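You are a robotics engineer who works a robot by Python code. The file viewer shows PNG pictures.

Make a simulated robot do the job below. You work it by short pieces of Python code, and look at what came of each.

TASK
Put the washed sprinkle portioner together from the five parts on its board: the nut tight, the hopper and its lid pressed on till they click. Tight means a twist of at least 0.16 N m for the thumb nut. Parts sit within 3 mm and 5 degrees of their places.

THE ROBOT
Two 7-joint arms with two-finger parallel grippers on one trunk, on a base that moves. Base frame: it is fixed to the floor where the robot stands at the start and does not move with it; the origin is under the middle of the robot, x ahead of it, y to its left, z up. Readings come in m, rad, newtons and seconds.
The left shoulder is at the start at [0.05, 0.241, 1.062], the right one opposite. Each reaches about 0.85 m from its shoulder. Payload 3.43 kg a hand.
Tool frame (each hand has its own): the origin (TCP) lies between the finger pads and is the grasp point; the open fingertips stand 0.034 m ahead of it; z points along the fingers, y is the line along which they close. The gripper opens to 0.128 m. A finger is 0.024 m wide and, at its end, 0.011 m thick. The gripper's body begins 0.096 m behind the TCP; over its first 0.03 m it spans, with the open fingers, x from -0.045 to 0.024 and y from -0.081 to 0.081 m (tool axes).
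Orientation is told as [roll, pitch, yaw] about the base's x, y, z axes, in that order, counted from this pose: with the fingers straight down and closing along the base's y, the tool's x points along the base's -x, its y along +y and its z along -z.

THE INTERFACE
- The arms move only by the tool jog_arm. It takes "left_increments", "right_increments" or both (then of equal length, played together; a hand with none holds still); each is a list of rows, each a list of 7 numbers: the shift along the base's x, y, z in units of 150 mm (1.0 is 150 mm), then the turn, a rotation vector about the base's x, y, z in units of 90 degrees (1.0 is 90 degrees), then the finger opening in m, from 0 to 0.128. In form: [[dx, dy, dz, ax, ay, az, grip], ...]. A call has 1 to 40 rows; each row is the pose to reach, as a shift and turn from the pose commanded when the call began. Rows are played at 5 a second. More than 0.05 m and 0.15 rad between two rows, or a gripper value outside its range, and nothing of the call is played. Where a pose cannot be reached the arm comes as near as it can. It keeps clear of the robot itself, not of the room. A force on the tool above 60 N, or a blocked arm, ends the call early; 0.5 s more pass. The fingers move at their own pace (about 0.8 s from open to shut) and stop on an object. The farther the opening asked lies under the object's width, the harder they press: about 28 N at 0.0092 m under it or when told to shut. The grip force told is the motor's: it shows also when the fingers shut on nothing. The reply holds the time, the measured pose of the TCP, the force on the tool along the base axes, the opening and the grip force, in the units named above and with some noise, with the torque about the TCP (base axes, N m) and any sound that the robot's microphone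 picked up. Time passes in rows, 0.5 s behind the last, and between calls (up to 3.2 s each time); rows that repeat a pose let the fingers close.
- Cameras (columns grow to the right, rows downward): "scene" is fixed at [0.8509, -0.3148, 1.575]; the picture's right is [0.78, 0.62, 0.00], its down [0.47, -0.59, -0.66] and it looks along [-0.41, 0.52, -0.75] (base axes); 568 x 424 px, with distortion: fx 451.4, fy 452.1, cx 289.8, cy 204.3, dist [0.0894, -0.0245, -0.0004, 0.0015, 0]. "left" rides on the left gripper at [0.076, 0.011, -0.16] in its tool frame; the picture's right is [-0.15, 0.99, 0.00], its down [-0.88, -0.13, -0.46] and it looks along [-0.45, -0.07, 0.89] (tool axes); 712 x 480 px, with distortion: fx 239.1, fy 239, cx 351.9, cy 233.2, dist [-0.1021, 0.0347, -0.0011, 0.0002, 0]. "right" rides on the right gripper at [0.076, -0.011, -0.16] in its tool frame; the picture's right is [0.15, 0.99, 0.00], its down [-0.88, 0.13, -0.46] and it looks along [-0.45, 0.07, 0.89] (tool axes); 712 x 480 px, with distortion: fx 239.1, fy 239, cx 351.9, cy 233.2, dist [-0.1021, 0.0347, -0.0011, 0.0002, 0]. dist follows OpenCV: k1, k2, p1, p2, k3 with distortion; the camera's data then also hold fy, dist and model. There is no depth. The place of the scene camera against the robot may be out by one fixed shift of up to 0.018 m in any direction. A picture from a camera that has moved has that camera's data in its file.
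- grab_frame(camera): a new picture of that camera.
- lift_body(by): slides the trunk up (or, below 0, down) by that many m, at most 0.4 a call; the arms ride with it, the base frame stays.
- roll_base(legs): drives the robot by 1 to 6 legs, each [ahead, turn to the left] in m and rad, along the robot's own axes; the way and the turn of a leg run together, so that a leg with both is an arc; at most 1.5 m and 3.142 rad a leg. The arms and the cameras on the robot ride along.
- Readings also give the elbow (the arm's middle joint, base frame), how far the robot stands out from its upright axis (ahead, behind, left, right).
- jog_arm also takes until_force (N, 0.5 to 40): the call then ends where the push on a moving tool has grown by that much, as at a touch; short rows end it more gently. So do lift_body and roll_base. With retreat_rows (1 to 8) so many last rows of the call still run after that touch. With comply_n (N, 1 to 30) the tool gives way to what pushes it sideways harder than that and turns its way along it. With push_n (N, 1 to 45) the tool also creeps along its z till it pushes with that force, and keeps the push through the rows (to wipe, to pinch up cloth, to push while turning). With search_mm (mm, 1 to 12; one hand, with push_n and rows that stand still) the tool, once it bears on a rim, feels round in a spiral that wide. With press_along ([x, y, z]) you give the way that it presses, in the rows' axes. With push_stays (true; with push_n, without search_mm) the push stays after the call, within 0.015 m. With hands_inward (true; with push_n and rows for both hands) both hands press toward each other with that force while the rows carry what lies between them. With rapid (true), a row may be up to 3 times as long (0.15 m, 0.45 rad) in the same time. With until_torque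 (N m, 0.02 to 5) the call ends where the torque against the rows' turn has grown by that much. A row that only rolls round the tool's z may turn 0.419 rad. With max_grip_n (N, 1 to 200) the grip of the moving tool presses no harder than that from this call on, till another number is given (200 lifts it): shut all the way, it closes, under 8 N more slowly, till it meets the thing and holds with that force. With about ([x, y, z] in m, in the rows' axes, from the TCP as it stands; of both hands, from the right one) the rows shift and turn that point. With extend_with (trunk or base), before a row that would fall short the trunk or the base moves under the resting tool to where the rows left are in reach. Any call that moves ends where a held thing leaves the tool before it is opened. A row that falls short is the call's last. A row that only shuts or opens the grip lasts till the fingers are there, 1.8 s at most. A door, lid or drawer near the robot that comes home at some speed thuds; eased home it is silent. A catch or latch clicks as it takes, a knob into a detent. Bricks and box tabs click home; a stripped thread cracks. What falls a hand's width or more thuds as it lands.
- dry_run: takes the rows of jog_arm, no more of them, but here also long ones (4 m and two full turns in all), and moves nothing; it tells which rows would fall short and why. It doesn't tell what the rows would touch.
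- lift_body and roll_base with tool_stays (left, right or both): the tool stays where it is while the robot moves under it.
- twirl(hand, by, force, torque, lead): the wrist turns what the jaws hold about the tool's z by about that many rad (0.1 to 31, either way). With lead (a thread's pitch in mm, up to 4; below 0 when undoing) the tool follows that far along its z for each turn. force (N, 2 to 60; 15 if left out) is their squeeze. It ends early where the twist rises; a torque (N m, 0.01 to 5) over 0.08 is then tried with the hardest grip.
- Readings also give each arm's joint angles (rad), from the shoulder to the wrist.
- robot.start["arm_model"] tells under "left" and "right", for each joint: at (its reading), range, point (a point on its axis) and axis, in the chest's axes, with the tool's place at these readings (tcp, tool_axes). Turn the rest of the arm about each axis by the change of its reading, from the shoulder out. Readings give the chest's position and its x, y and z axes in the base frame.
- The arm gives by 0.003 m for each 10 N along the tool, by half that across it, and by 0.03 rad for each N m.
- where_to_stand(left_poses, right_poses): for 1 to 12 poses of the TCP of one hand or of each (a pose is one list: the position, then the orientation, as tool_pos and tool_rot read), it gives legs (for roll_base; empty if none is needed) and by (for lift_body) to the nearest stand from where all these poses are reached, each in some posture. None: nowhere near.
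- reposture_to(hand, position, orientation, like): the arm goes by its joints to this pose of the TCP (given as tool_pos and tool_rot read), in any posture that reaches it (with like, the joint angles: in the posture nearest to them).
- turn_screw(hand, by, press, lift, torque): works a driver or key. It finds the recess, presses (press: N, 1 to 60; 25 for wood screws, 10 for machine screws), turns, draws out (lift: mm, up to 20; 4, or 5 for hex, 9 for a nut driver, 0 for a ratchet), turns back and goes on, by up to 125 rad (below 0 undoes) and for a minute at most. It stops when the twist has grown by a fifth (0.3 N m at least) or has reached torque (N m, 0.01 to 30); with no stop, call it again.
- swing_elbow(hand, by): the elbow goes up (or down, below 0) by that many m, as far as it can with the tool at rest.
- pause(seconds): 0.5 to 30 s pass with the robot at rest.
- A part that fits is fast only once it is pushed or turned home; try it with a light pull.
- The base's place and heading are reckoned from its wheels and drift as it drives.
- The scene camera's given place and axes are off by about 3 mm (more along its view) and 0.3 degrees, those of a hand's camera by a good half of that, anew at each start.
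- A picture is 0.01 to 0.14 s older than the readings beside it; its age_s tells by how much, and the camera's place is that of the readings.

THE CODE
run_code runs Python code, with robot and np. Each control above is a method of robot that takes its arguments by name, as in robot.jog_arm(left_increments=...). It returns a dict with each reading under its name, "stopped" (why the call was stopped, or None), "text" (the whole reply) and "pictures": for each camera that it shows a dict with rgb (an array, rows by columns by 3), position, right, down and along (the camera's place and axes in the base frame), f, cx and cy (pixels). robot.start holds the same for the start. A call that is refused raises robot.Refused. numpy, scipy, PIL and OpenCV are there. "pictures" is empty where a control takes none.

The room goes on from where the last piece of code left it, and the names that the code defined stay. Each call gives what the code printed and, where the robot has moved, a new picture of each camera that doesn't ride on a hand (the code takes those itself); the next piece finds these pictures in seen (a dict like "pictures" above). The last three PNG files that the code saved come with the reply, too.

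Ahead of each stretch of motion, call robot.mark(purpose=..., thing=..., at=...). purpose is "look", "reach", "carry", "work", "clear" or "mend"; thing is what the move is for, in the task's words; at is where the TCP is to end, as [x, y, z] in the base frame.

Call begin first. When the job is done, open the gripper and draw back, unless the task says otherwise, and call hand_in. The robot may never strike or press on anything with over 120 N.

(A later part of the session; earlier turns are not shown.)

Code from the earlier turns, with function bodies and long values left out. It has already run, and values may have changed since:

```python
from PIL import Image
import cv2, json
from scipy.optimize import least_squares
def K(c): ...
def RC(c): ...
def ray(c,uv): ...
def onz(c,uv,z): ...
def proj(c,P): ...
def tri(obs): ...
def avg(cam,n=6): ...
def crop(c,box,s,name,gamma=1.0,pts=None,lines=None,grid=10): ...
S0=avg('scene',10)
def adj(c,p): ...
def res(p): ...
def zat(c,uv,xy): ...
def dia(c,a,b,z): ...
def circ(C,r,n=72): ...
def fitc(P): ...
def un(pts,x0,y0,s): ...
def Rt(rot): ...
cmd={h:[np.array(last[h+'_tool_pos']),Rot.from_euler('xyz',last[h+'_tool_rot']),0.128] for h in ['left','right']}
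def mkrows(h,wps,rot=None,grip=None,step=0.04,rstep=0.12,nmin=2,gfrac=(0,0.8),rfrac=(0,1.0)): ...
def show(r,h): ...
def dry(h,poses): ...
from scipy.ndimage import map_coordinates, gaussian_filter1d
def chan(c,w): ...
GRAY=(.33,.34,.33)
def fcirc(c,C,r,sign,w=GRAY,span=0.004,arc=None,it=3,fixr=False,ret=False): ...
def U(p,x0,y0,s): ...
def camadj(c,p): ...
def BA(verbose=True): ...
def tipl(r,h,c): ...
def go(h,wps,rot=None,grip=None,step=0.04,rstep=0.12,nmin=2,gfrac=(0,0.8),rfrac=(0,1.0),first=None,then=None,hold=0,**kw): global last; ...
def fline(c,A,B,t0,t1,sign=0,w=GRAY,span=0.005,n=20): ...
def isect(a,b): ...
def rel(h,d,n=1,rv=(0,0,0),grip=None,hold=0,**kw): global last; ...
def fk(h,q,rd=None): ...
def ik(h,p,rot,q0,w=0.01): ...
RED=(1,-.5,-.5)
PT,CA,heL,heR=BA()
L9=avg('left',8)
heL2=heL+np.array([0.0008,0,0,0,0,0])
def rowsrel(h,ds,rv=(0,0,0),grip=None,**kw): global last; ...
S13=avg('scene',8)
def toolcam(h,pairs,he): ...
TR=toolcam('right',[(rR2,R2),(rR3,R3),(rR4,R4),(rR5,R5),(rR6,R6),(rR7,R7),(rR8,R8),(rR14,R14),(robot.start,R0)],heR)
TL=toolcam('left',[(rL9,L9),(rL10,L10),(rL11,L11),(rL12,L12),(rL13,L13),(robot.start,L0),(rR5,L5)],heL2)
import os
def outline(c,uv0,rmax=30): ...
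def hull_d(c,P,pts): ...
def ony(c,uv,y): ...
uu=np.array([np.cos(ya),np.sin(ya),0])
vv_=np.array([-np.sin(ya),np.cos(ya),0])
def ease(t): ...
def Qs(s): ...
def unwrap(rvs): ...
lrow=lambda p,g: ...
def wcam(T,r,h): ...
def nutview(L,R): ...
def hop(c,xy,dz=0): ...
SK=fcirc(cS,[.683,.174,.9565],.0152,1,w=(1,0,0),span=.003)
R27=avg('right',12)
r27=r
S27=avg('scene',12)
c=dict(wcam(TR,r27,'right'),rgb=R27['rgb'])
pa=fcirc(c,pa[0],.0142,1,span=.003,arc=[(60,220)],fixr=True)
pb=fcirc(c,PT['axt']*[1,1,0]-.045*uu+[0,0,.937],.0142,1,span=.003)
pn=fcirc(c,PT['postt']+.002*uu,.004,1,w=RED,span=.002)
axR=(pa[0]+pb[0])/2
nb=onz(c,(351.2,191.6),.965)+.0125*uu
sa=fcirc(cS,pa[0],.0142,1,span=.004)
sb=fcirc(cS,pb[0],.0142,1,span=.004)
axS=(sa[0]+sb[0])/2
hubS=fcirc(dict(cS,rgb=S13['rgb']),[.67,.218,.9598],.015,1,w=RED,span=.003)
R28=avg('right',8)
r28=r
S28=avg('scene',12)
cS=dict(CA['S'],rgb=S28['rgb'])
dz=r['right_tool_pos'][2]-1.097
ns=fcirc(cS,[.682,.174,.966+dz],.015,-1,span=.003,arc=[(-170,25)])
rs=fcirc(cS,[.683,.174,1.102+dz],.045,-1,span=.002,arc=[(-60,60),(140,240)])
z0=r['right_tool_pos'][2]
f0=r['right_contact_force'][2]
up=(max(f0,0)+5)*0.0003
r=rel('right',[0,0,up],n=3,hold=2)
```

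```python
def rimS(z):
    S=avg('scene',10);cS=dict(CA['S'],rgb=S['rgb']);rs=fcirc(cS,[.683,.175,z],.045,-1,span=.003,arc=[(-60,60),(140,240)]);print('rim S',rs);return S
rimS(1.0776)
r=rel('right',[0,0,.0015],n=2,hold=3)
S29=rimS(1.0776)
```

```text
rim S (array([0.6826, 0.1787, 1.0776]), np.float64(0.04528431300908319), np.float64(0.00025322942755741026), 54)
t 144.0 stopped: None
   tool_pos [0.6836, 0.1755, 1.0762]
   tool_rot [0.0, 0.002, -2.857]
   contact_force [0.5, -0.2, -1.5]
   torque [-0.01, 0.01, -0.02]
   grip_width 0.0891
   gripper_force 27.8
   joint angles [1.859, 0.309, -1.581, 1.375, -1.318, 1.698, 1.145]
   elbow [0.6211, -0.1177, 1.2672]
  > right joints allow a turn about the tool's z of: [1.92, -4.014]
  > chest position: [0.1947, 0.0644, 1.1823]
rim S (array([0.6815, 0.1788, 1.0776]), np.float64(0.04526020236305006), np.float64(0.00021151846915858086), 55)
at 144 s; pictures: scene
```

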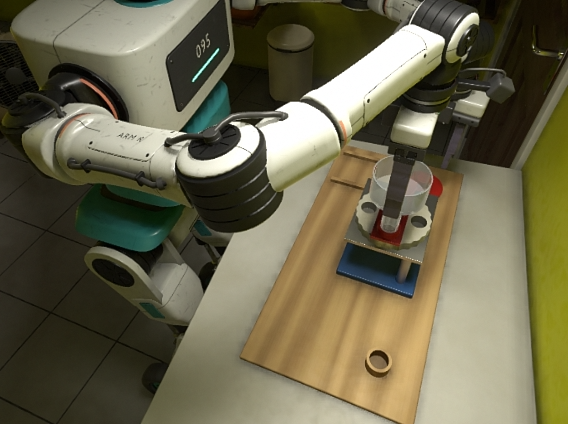

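```python
R29=avg('right',12)
def tool_motion(Ra,ra,Rb,P):
    ca=dict(wcam(TR,ra,'right'));Ia=cv2.GaussianBlur(chan(Ra,GRAY),(0,0),1);Ib=cv2.GaussianBlur(chan(Rb,GRAY),(0,0),1)
    ua=proj(ca,P);m=(np.hypot((ua[:,0]-350)/80,(ua[:,1]-222)/73)>1)&(ua[:,1]<183)&(ua[:,1]>10)&(ua[:,0]>10)&(ua[:,0]<700);P=P[m];ua=ua[m]
    va=map_coordinates(Ia,[ua[:,1],ua[:,0]],order=1);p0=np.array(ra['right_tool_pos'])
    def f(x):
        cb=adj(ca,np.r_[x[:3]+np.cross(x[3:6],ca['position']-p0),x[3:6]]);ub=proj(cb,P)
        return np.r_[(1+x[6]*10)*map_coordinates(Ib,[ub[:,1],ub[:,0]],order=1)-va,x[3:6]*2000]
    s=least_squares(f,np.zeros(7),x_scale=.001,loss='soft_l1',f_scale=2,diff_step=None);return s.x,np.abs(s.fun).mean()
def gridP(us,vs,z): return np.array([u*uu+v*vv_+[0,0,z] for u in us for v in vs])
ax=np.array([.67,.218,0]);au,av=ax@uu,ax@vv_
ar=np.arange
PG=np.vstack([gridP(au+ar(-.03,.066,.0015),av+ar(-.04,-.0,.0015),.938),gridP(au+ar(.022,.066,.0015),av+ar(0,.025,.0015),.938),gridP(au+ar(-.03,.03,.0015),av+ar(.03,.10,.0015),.942),gridP(au+ar(.035,.073,.0015),av+ar(-.078,-.055,.0015),.919),gridP(au+ar(.035,.073,.0015),av+ar(.07,.1,.0015),.919),gridP(ar(.70,.86,.002),ar(-.31,-.17,.002),.812),gridP(ar(.80,.85,.002),ar(-.17,.15,.004),.806)])
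print(tool_motion(R28,r28,R29,PG))
def shift(A,B,box):
    x0,y0,x1,y1=box;Ia=cv2.GaussianBlur(chan(A,GRAY),(0,0),.8);Ib=cv2.GaussianBlur(chan(B,GRAY),(0,0),.8);Y,X=np.mgrid[y0:y1,x0:x1]
    s=least_squares(lambda x:((1+x[2])*map_coordinates(Ib,[Y+x[1],X+x[0]],order=3)-Ia[Y,X]).ravel(),[0.1,0.1,0],loss='soft_l1',f_scale=2);return s.x[:2].round(2)
print('scene finger',shift(S28,S29,(378,200,404,222)),'rim',shift(S28,S29,(408,185,425,200)),shift(S28,S29,(370,160,385,185)),'bridge end',shift(S28,S29,(365,236,402,250)))
print('hand cam rim',shift(R28,R29,(305,255,395,285)),'neck',shift(R28,R29,(340,182,362,194)))
im=Image.new('RGB',(1400,900))
for i,S in enumerate([S28,S29]):
    crop(S,(365,160,435,250),10,'t.png',0.7);im.paste(Image.open('t.png'),(700*i,0))
os.remove('t.png');im.save('a.png')
```

```text
(array([ 0.0001, -0.0001,  0.0026, -0.0074, -0.0037, -0.0001, -0.0025]), np.float64(1.4725821263607621))
scene finger [ 0.17 -1.14] rim [-0.02 -1.21] [-0.11 -0.57] bridge end [ 0.02 -0.14]
hand cam rim [ 0.05 -0.03] neck [0.01 0.02]
at 144 s; pictures: a.png
```

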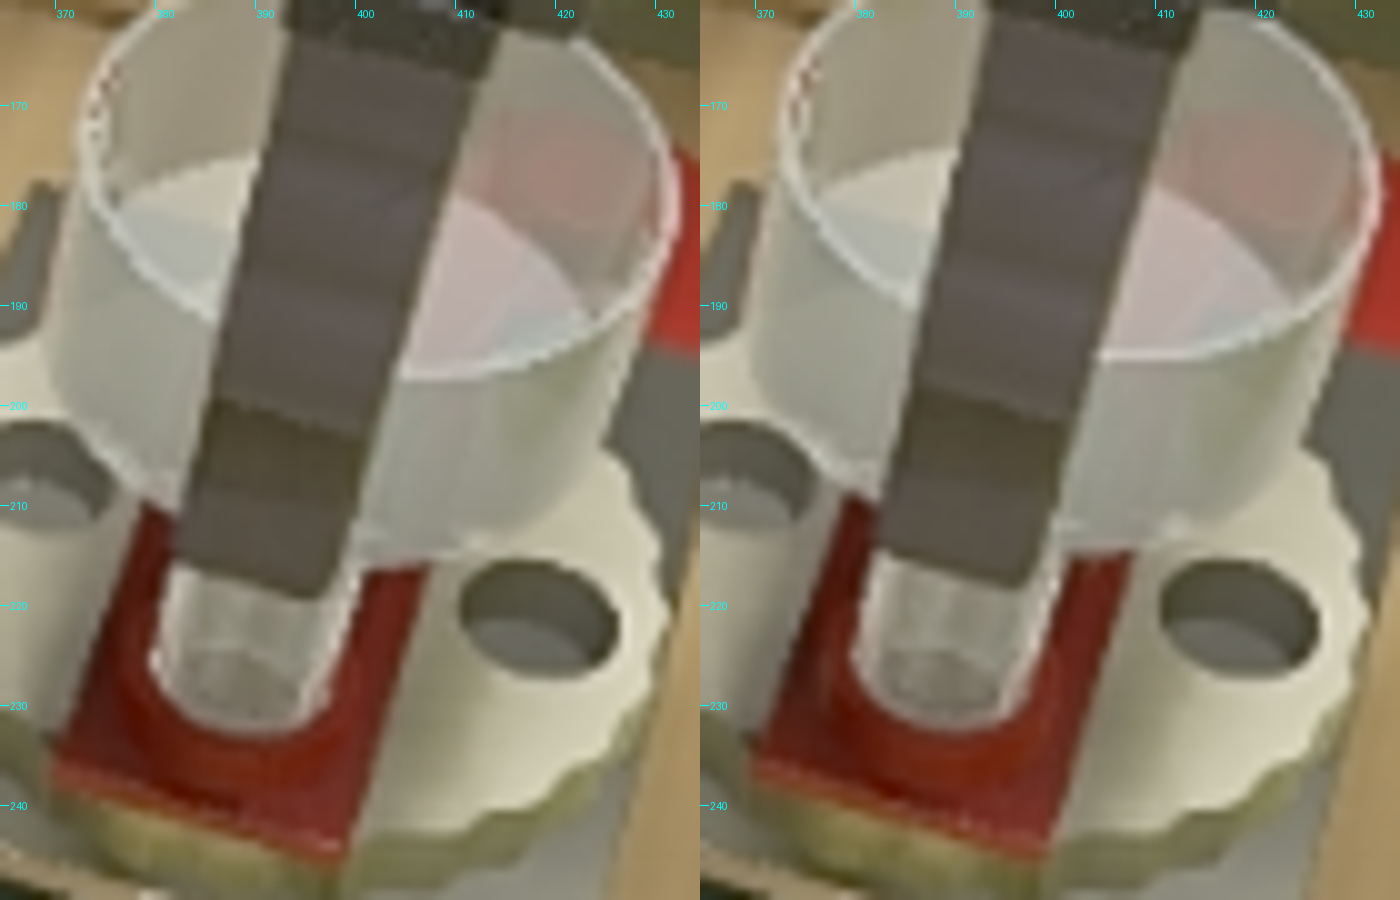

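```python
r=rowsrel('right',[[0,0,z] for z in np.arange(1,9)*.0005]+[[0,0,.004]]*2,until_force=3)
S30=rimS(1.0776);R30=avg('right',10)
print(tool_motion(R28,r28,R30,PG))
print('scene finger',shift(S28,S30,(378,200,404,222)),'rim',shift(S28,S30,(408,185,425,200)),'bridge end',shift(S28,S30,(365,236,402,250)))
print('hand cam rim',shift(R28,R30,(305,255,395,285)),'neck',shift(R28,R30,(340,182,362,194)))
im=Image.new('RGB',(1400,900))
for i,S in enumerate([S28,S30]):
    crop(S,(365,160,435,250),10,'t.png',0.7);im.paste(Image.open('t.png'),(700*i,0))
os.remove('t.png');im.save('a.png')
```

```text
t 146.2 stopped: None
   tool_pos [0.6835, 0.1747, 1.0798]
   tool_rot [0.0, 0.002, -2.857]
   contact_force [-0.1, 0.5, -0.7]
   torque [-0.05, -0.02, 0.0]
   grip_width 0.089
   gripper_force 27.8
   joint angles [1.866, 0.307, -1.576, 1.368, -1.312, 1.707, 1.143]
   elbow [0.619, -0.1148, 1.2715]
  > right joints allow a turn about the tool's z of: [1.92, -4.014]
  > chest position: [0.1947, 0.0644, 1.1823]
rim S (array([0.683 , 0.175 , 1.0776]), np.float64(0.045111170769129606), np.float64(0.0015582821128751548), 44)
(array([-0.0008,  0.0005,  0.0043, -0.0123, -0.0092, -0.0009, -0.0027]), np.float64(1.6027405538246535))
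scene finger [ 0.69 -2.75] rim [ 0.6  -2.98] bridge end [ 0.23 -0.23]
hand cam rim [ 0.01 -0.09] neck [-0.01 -0.05]
at 146 s; pictures: scene, a.png
```

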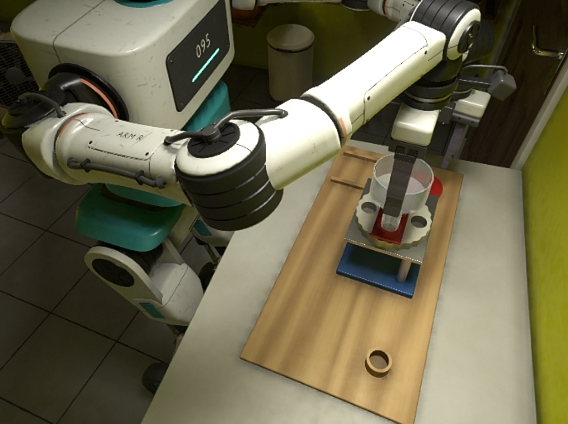

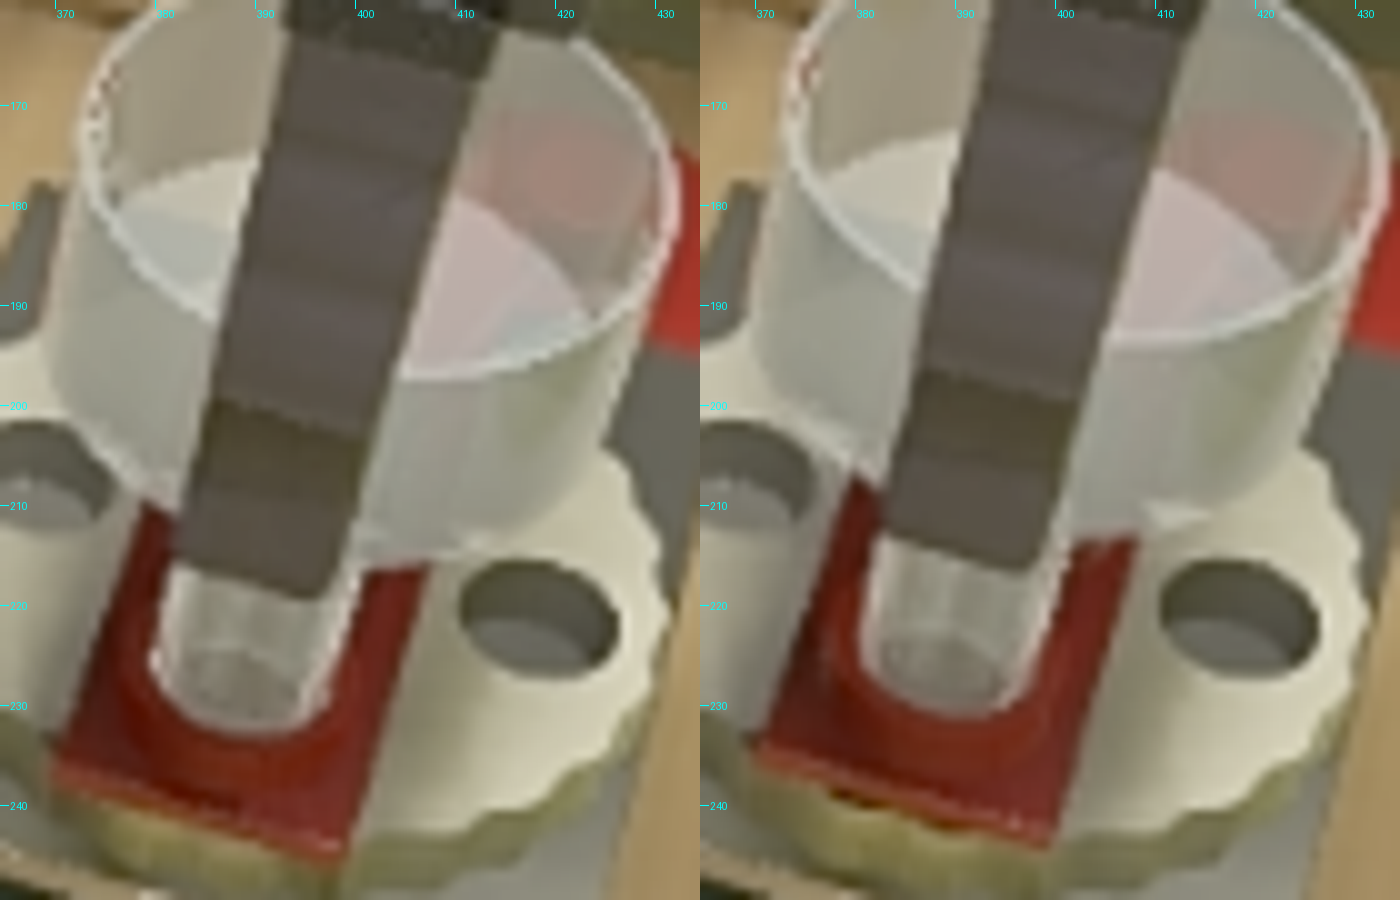

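```python
im=Image.new('RGB',(1500,1260))
for i,Rr in enumerate([R28,R30]):
    crop(Rr,(225,135,375,198),10,'t.png',0.7);im.paste(Image.open('t.png'),(0,630*i))
os.remove('t.png');im.save('a.png')
def edge1(c,p0,p1,w=RED):
    t=np.linspace(0,1,101);P=np.array(p0)+(np.array(p1)-np.array(p0))*t[:,None];v=map_coordinates(chan(c,w),[P[:,1],P[:,0]],order=1)
    a,b=v[:15].mean(),v[-15:].mean();f=np.mean((v-b)/(a-b));return np.array(p0)+(np.array(p1)-np.array(p0))*f
for nm,Rr in [('27',R27),('28',R28),('29',R29),('30',R30)]:
    print(nm,'end u',np.mean([edge1(Rr,(232,v),(249,v))[0] for v in (150,152,154,156,158,178,180)]).round(2),'side v',np.mean([edge1(Rr,(u,138),(u,153))[1] for u in range(252,268)]).round(2),np.mean([edge1(Rr,(u,178),(u,196))[1] for u in range(255,268)]).round(2))
for nm,S in [('13',S13),('27',S27),('28',S28),('29',S29),('30',S30)]:
    print(nm,'scene bridge end v',np.mean([edge1(S,(u,235+(u-372)*.3),(u,244+(u-372)*.3),w=(1,-1,0))[1] for u in range(372,395)]).round(2))
```

```text
27 end u 244.61 side v 144.14 183.59
28 end u 237.62 side v 148.0 190.13
29 end u 237.45 side v 147.98 190.16
30 end u 237.5 side v 147.98 190.2
13 scene bridge end v 241.84
27 scene bridge end v 242.71
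28 scene bridge end v 242.73
29 scene bridge end v 242.2
30 scene bridge end v 241.05
at 146 s; pictures: a.png
```

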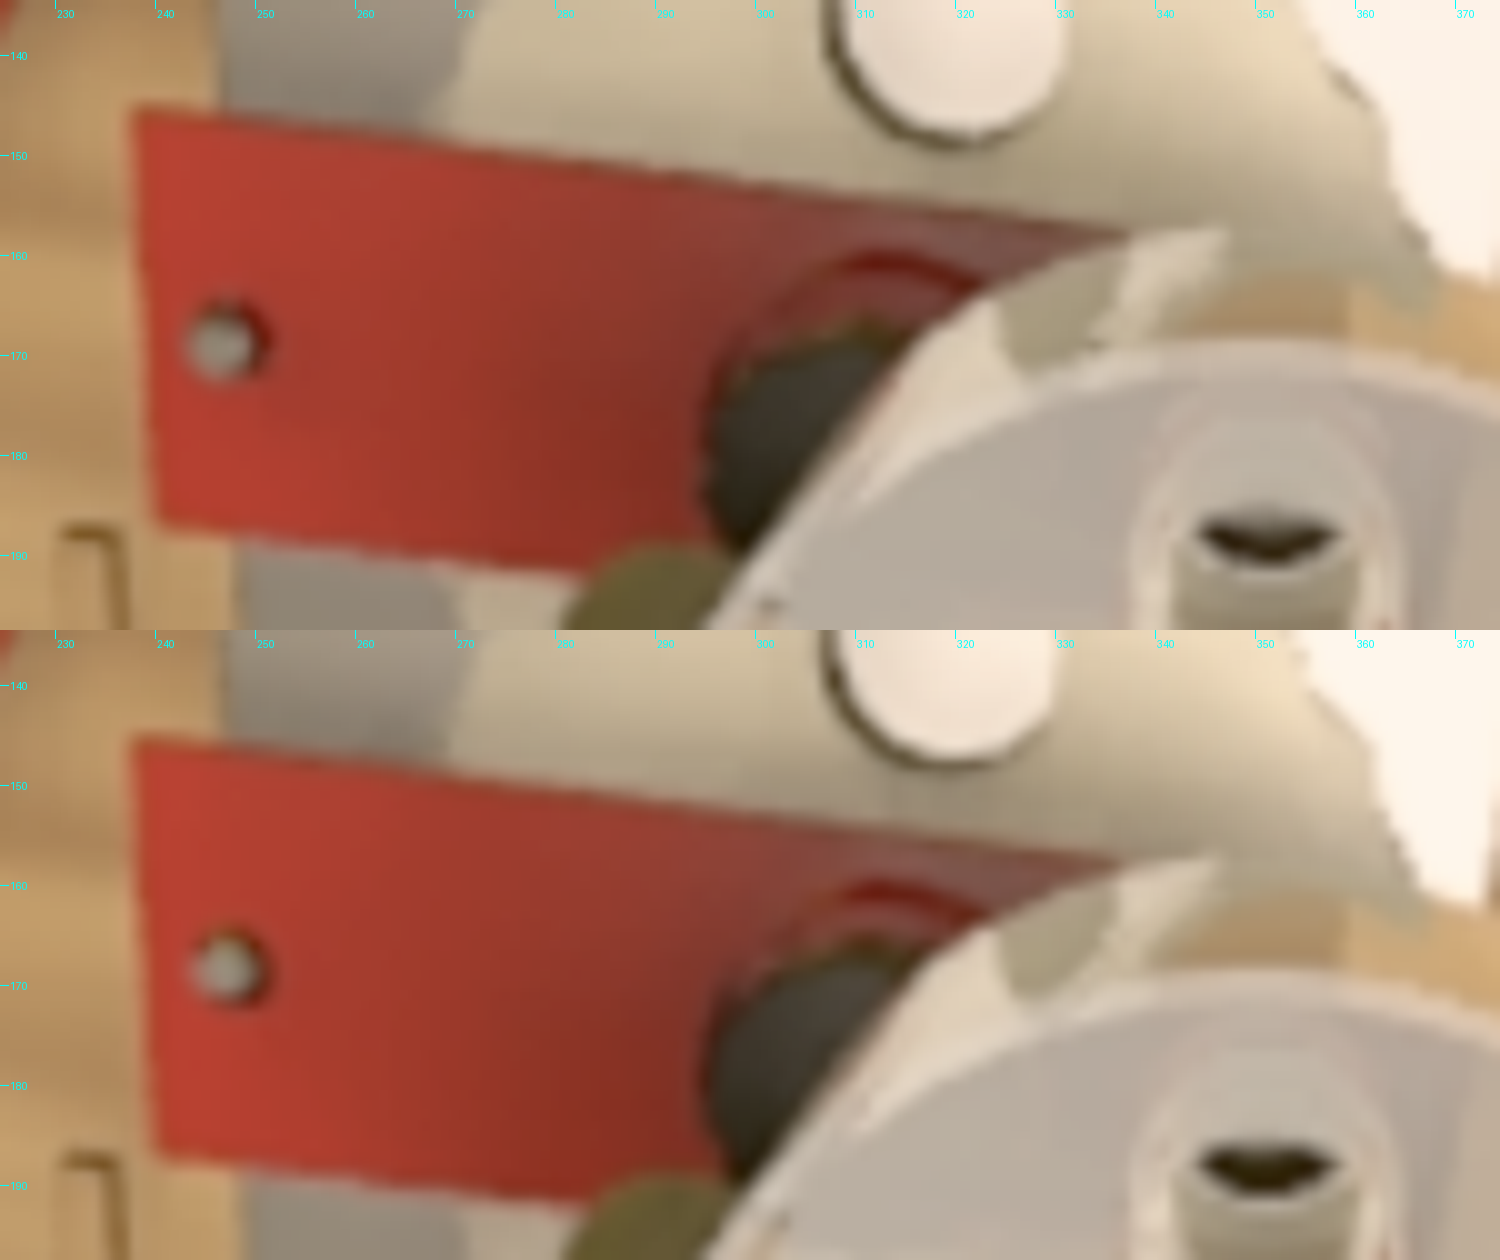

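```python
r=rowsrel('right',[[0,0,-z] for z in (.003,.005,.007,.009,.011,.013)],until_force=6)
S31=avg('scene',10)
print('scene bridge end v',np.mean([edge1(S31,(u,235+(u-372)*.3),(u,244+(u-372)*.3),w=(1,-1,0))[1] for u in range(372,395)]).round(2))
L31=avg('left',10);cl=dict(wcam(TL,r,'left'),rgb=L31['rgb'])
print(r['left_tool_pos'],r['left_tool_rot'],cmd['left'][0])
obs_l={}
for nm,cc in [('L31',cl),('R5',CA['R5']),('R6',CA['R6']),('L0',CA['L0']),('L1',CA['L1']),('R1',CA['R1']),('L9',camadj(L9,heL2))]:
    a=fcirc(cc,[.641,.435,.82],.047,-1,w=(1,-1,0),span=.004);print(nm,a);obs_l[nm]=(cc,proj(cc,a[0]))
print(tri([obs_l[k] for k in ['R5','R6','L0','L1','R1']]))
print('knob',onz(cl,(352.5,189.8),.843))
cc=CA['R7'];u,v=np.round(proj(cc,[.641,.435,.825])).astype(int)
crop(cc,(u-45,v-40,u+45,v+40),12,'a.png',0.7)
crop(S0,(395,162,450,205),18,'b.png',0.7,lines=[proj(CA['S'],circ([.6412,.4343,z],rr)) for z,rr in [(.843,.015),(.822,.015),(.822,.047)]])
```

```text
t 147.9 stopped: stopped in row 6 (right hand): the force on the tool changed by as much as was asked; the commanded pose now lies on the row's line, as far along as the tool got
   tool_pos [0.6828, 0.176, 1.0738]
   tool_rot [-0.007, 0.001, -2.854]
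   contact_force [0.0, -0.2, 0.1]
   torque [0.16, 0.04, -0.03]
   grip_width 0.089
   gripper_force 28.1
   joint angles [1.854, 0.312, -1.58, 1.377, -1.319, 1.691, 1.143]
   elbow [0.6226, -0.1176, 1.2643]
  > right joints allow a turn about the tool's z of: [1.92, -4.014]
  > chest position: [0.1945, 0.0643, 1.1822]
  > stopped in row 6 (right hand): the force on the tool changed by as much as was asked; the commanded pose now lies on the row's line, as far along as the tool got
scene bridge end v 242.69
[0.6405, 0.4358, 0.9297] [-0.005, 0.0, -1.403] [0.641  0.4355 0.93  ]
L31 (array([0.6407, 0.4355, 0.82  ]), np.float64(0.046597994126659284), np.float64(0.00014779384762867928), 72)
R5 (array([0.6413, 0.4328, 0.82  ]), np.float64(0.04640604878695909), np.float64(0.00012571214049297494), 72)
R6 (array([0.6412, 0.4328, 0.82  ]), np.float64(0.046426226238866046), np.float64(0.00010725169096308801), 72)
L0 (array([0.6416, 0.4336, 0.82  ]), np.float64(0.04626605158126568), np.float64(0.000265680769681257), 72)
L1 (array([0.6406, 0.4325, 0.82  ]), np.float64(0.046109957433772705), np.float64(0.00037006709411547406), 72)
R1 (array([0.6412, 0.4336, 0.82  ]), np.float64(0.04613250318207991), np.float64(0.0003504129363964721), 72)
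L9 (array([0.6401, 0.436 , 0.82  ]), np.float64(0.04679788160594471), np.float64(7.396774816338658e-05), 72)
(array([0.6411, 0.433 , 0.8201]), [array([0.2, 0. ]), array([0.1, 0. ]), array([-0.2, -0.1]), array([0.1, 0.2]), array([-0.1, -0.1])])
knob [0.6406 0.436  0.843 ]
at 148 s; pictures: scene, a.png, b.png
```

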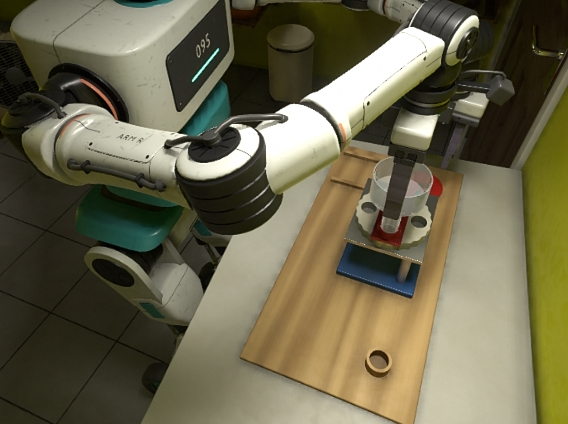

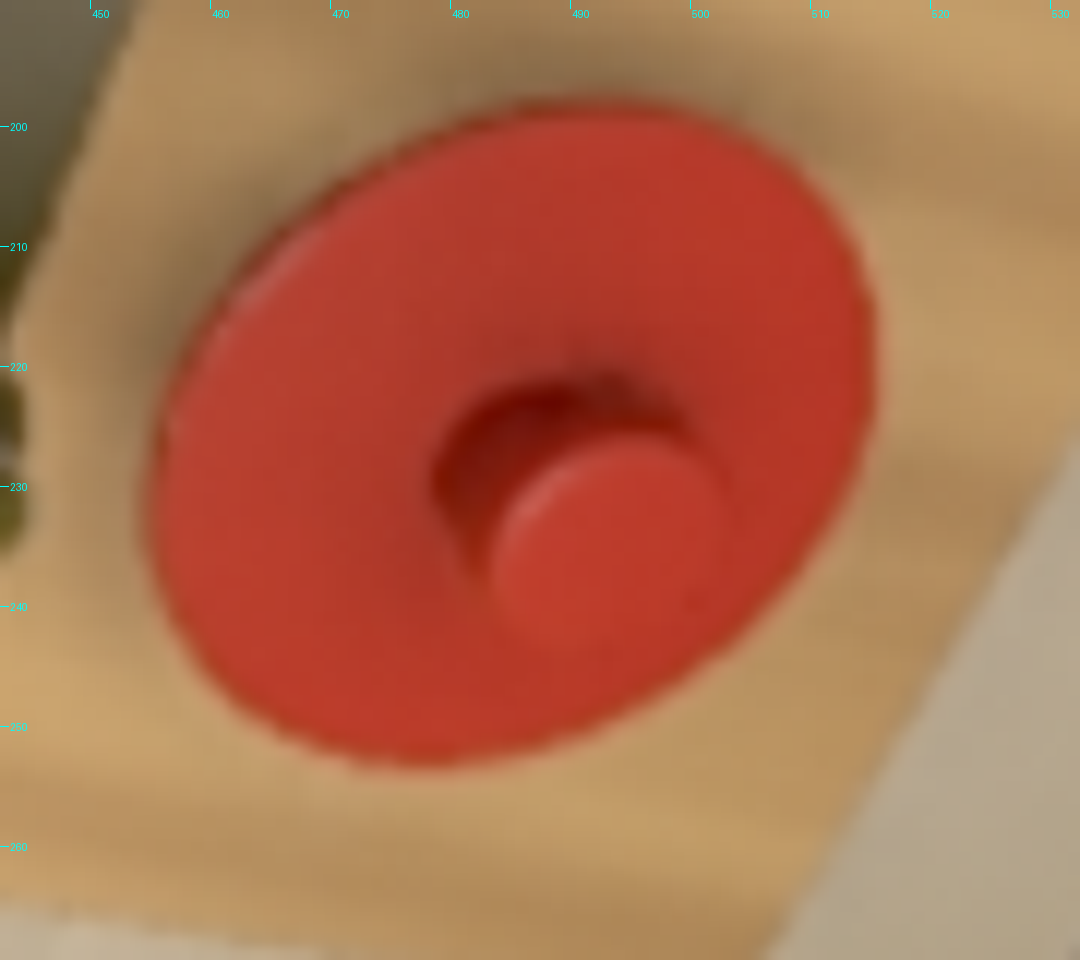

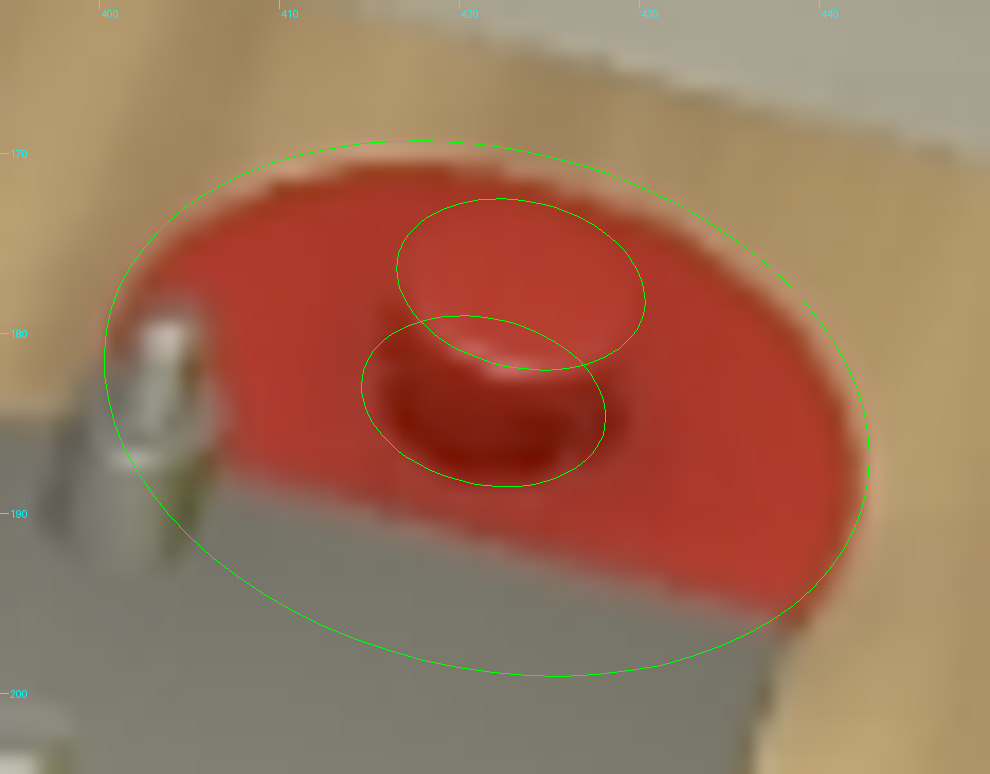

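```python
robot.mark(purpose='clear',thing='hopper',at=[0.565,-0.055,1.12])
p=cmd['right'][0]
r=go('right',[p+[0,0,.05]-.015*uu,p+[0,0,.07]-.07*uu-.04*vv_,[.565,-.055,1.12]],first=0.118)
S32=avg('scene',14)
cS=dict(CA['S'],rgb=S32['rgb']);RIM=fcirc(cS,[.683,.175,1.0785],.045,-1,span=.002);print('rim',RIM)
crop(S32,(350,145,445,260),10,'a.png',0.8)
robot.mark(purpose='reach',thing='hopper lid',at=[0.6407,0.4357,0.8595])
r=go('left',[[.6411,.4354,.860]],rot=[0.003,0,-1.4],grip=0.046,step=.02)
r=rel('left',[0,0,0],grip=0.0,max_grip_n=30)
L33=avg('left',10);r33=r
t=dict(TL,rgb=L33['rgb']);LD=fcirc(t,[0,0,r['left_tool_pos'][2]-.8201],.0465,-1,w=(1,-1,0),span=.003,arc=[(-75,75),(165,195)]);print(LD)
crop(t,(270,130,440,290),6,'b.png',0.8,lines=[proj(t,circ(LD[0],LD[1]))])
```

```text
t 151.4 stopped: None
   tool_pos [0.5655, -0.0556, 1.1186]
   tool_rot [-0.001, 0.002, -2.855]
   contact_force [0.2, 1.2, 0.1]
   torque [-0.02, 0.01, 0.02]
   grip_width 0.1187
   gripper_force 0.0
   joint angles [2.065, 1.072, -1.459, 2.215, -1.04, 1.845, 1.297]
   elbow [0.5514, -0.3433, 1.2625]
  > right joints allow a turn about the tool's z of: [1.745, -4.363]
  > chest position: [0.1945, 0.0652, 1.1823]
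rim (array([0.6837, 0.1754, 1.0785]), np.float64(0.04504285628906989), np.float64(0.00020518360648124484), 72)
t 152.9 stopped: None
   tool_pos [0.6414, 0.4356, 0.8609]
   tool_rot [-0.007, 0.0, -1.405]
   contact_force [-0.1, -0.1, 0.6]
   torque [0.01, -0.02, 0.01]
   grip_width 0.0465
   gripper_force 0.1
   joint angles [1.337, 0.548, -1.466, 1.309, 1.389, -1.506, -0.998]
   elbow [0.3626, 0.5359, 1.1216]
  > left joints allow a turn about the tool's z of: [1.92, -4.014]
  > chest position: [0.1945, 0.0651, 1.1823]
t 153.6 stopped: None
   tool_pos [0.6421, 0.4355, 0.8601]
   tool_rot [-0.007, 0.0, -1.405]
   contact_force [-0.2, -0.4, 0.1]
   torque [0.0, 0.02, -0.01]
   grip_width 0.0283
   gripper_force 28.0
   joint angles [1.337, 0.548, -1.466, 1.311, 1.389, -1.508, -0.998]
   elbow [0.3626, 0.5359, 1.1216]
  > left joints allow a turn about the tool's z of: [1.92, -4.014]
  > chest position: [0.1945, 0.0651, 1.1823]
(array([ 0.0007, -0.    ,  0.04  ]), np.float64(0.046481953725856236), np.float64(0.0001508176234712652), 46)
at 154 s; pictures: scene, a.png, b.png
```

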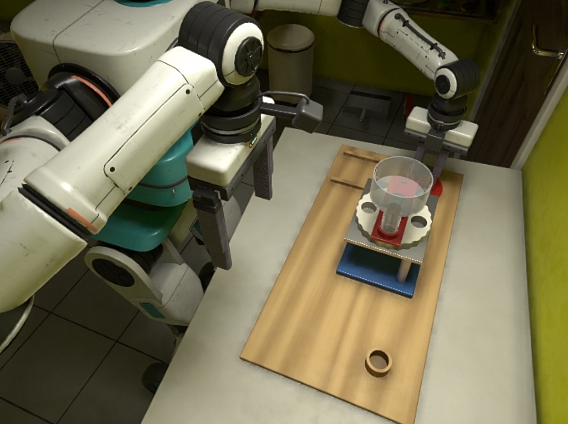

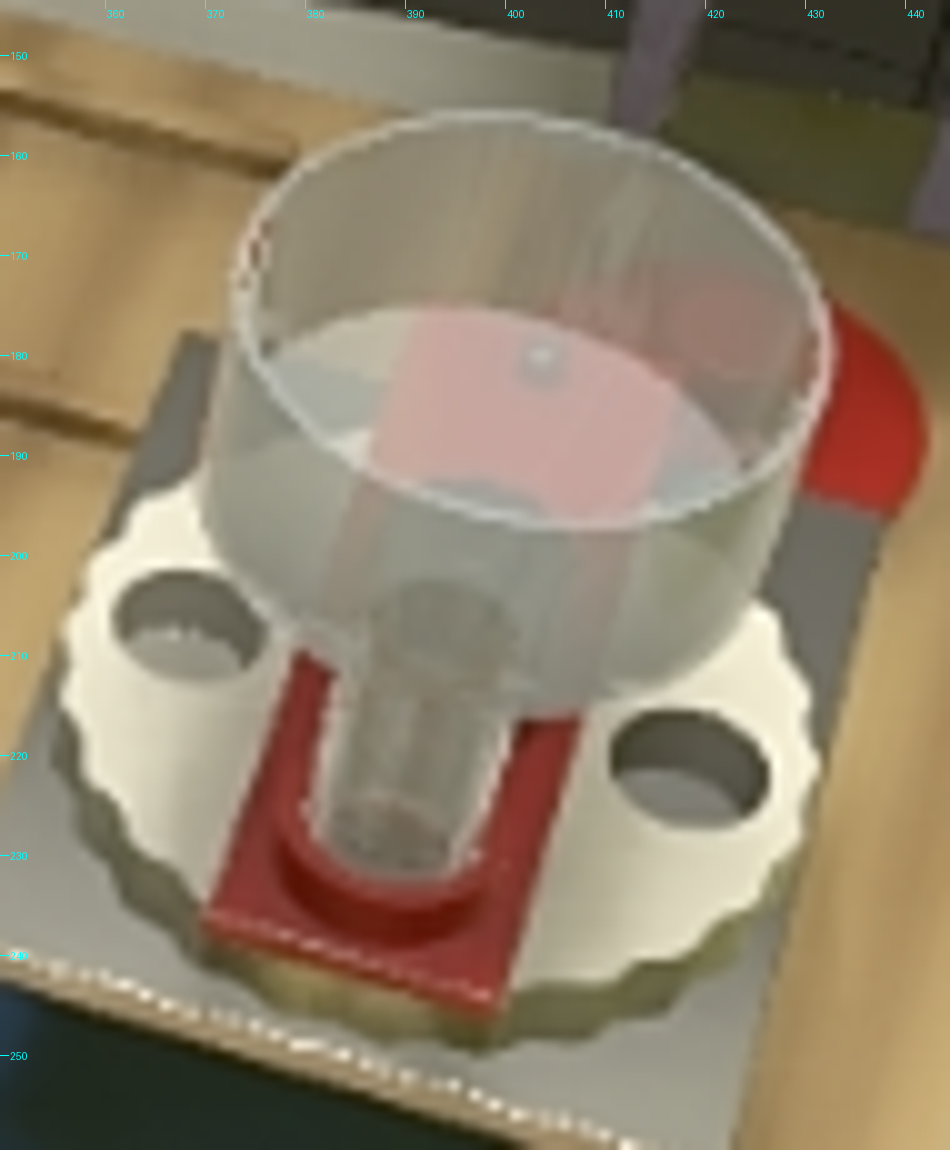

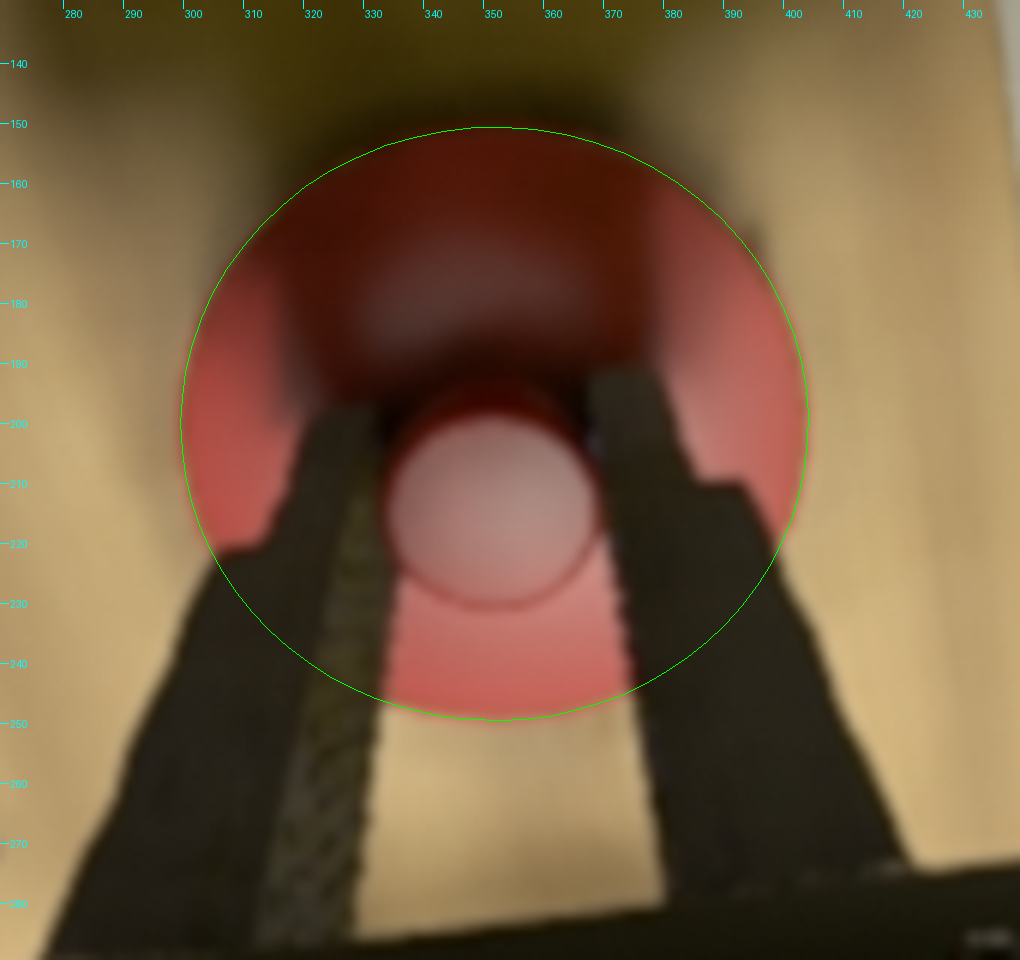

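```python
wp=[[.6415,.434,.95],[.648,.40,1.07],[.662,.31,1.155],[.678,.21,1.162],[.6825,.1760,1.143]]
rows,_=mkrows('left',wp,rot=[0.003,0,-1.28])
d=robot.dry_run(left_increments=rows)['text'];print(d)
if d.startswith('every'):
    robot.mark(purpose='carry',thing='lid onto the hopper',at=[0.683,0.1755,1.121])
    r=go('left',wp,rot=[0.003,0,-1.28])
    L34=avg('left',12);r34=r;S34=avg('scene',14)
    cl=dict(wcam(TL,r,'left'),rgb=L34['rgb']);cS=dict(CA['S'],rgb=S34['rgb'])
    crop(cl,(260,70,450,270),6,'a.png',0.8,pts=proj(cl,[PT[k] for k in ['axt','postt','d2','deckc','d3']]),lines=[proj(cl,circ([.6835,.1745,1.079],.045))])
    crop(S34,(355,130,450,225),12,'b.png',0.8)
    crop(cl,(290,125,415,200),11,'c.png',0.8)
```

```text
every row is in reach
t 157.9 stopped: None
   tool_pos [0.6824, 0.1762, 1.1443]
   tool_rot [0.001, -0.002, -1.283]
   contact_force [-0.4, -0.5, 0.2]
   torque [-0.01, -0.02, -0.03]
   grip_width 0.0283
   gripper_force 27.9
   joint angles [1.95, -0.15, -1.487, 0.831, 1.838, -1.834, -0.602]
   elbow [0.4459, 0.343, 1.297]
  > left joints allow a turn about the tool's z of: [2.269, -3.665]
  > chest position: [0.1942, 0.0647, 1.1816]
at 158 s; pictures: scene, a.png, b.png, c.png
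```

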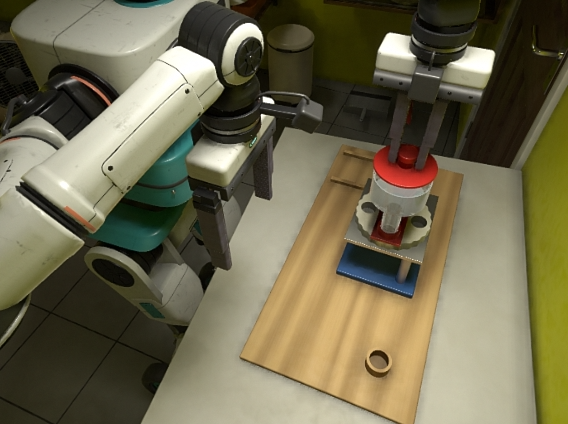

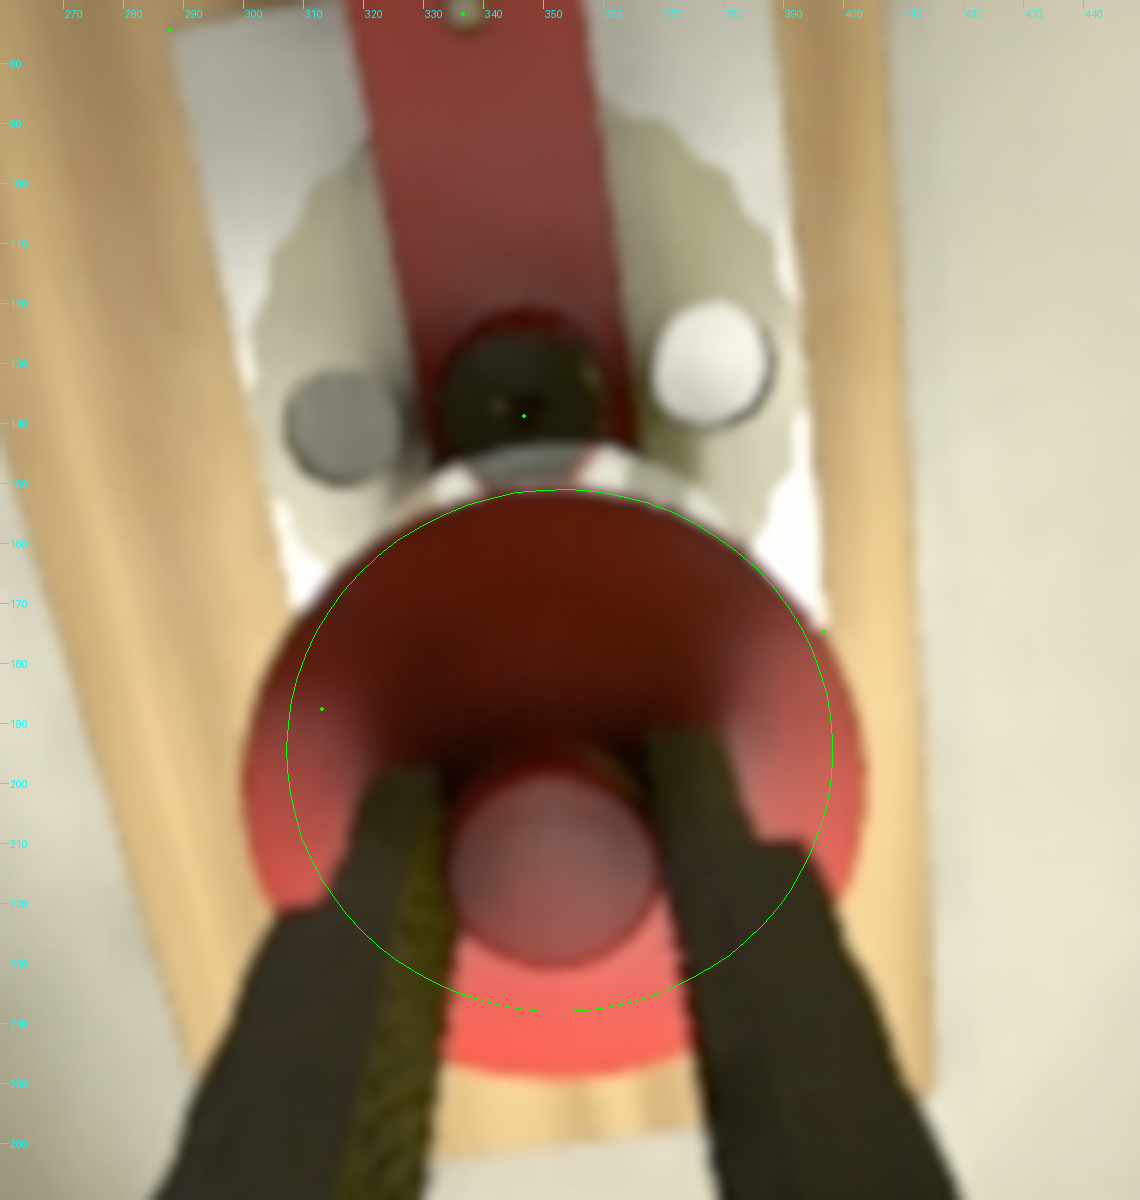

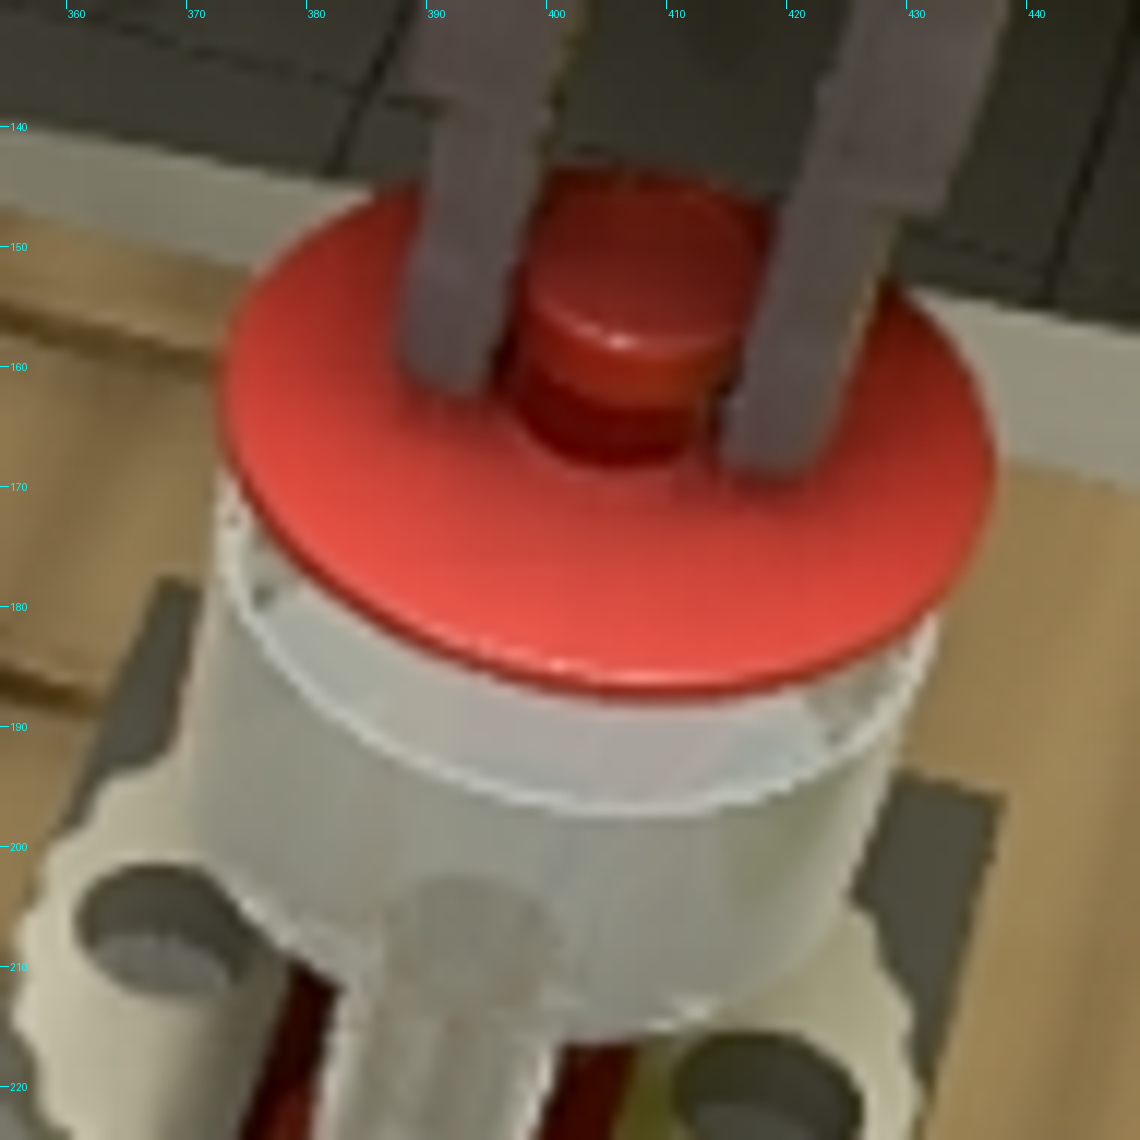

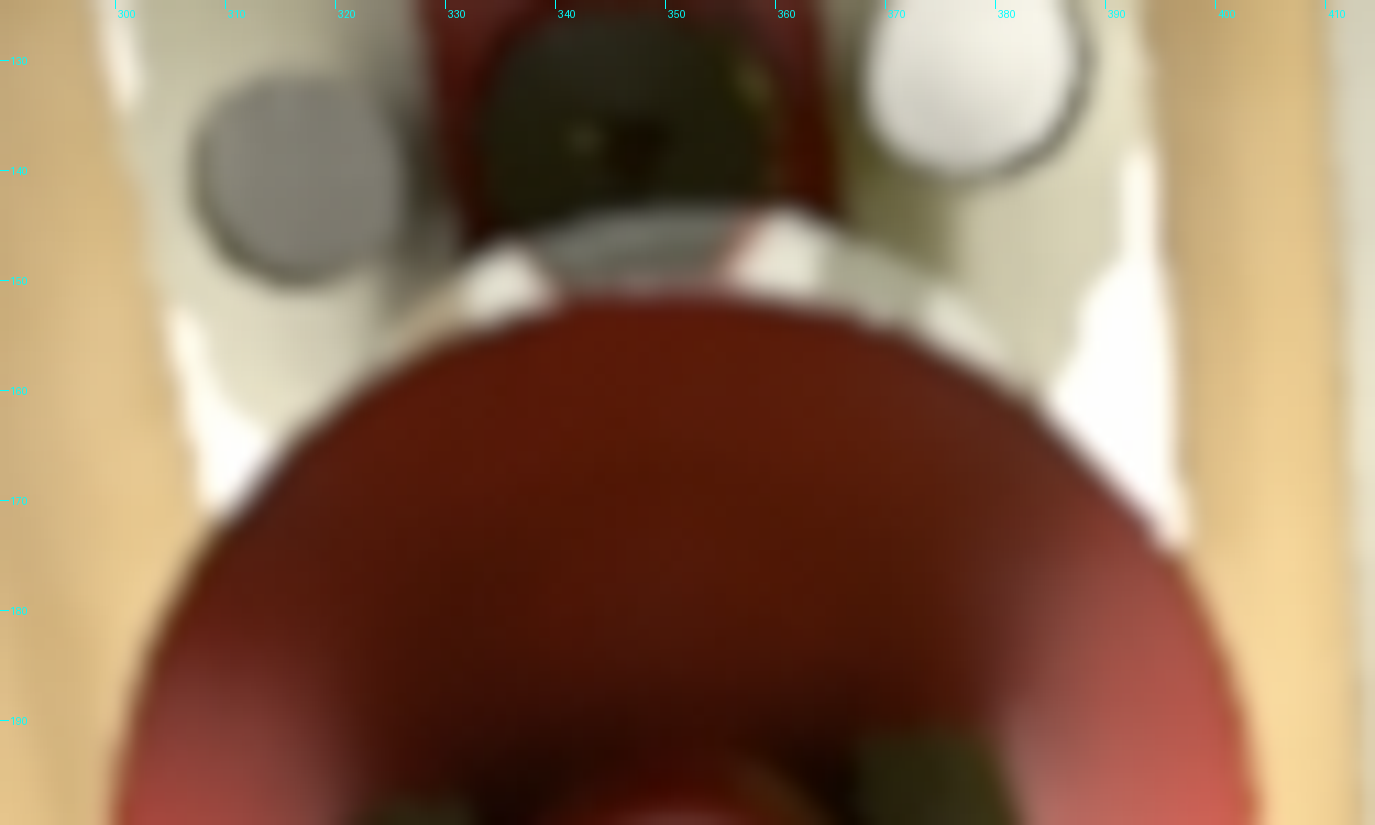

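```python
zl=r['left_tool_pos'][2]-.0402
ll=fcirc(cl,[.6825,.177,zl],.0465,-1,w=(1,-1,0),span=.003,arc=[(25,185),(-85,-60)]);print('lid L',ll, Rt(r['left_tool_rot'])@LD[0]+r['left_tool_pos'])
hl=fcirc(cl,[.6835,.175,1.0365],.0448,-1,span=.003,arc=[(80,135)],fixr=True);print('hopper L',hl)
ls=fcirc(cS,[.6825,.177,zl],.0465,-1,w=(1,-1,0),span=.003,arc=[(-60,60),(140,240)]);print('lid S',ls)
ls2=fcirc(cS,[.6825,.177,zl],.0465,-1,w=(1,-1,0),span=.003);print('lid S',ls2)
rs=fcirc(cS,RIM[0],.045,-1,span=.002,arc=[(-170,10)]);print('rim S',rs)
for n,d in [('L',hl[0]-ll[0]),('S',RIM[0]-ls2[0])]: print(n,'u',d@uu,'v',d@vv_)
```

```text
lid L (array([0.6824, 0.1764, 1.1041]), np.float64(0.04611825066293476), np.float64(0.00013156512660106312), 47) [0.6822 0.1768 1.1043]
hopper L (array([0.6831, 0.1765, 1.0365]), 0.0448, np.float64(6.614142894523223e-05), 14)
lid S (array([0.6837, 0.1729, 1.1041]), np.float64(0.0467043732111598), np.float64(0.00023434191255326808), 55)
lid S (array([0.6838, 0.1727, 1.1041]), np.float64(0.04686244886176007), np.float64(0.0003044216944805486), 72)
rim S (array([0.6836, 0.1756, 1.0785]), np.float64(0.04529908701901079), np.float64(0.0002520589140585089), 45)
L u 0.0007640880170555797 v -0.00010411124411811795
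S u 0.0007366467481253111 v 0.002643199649661046
at 158 s; pictures: none, as the robot has not moved
```

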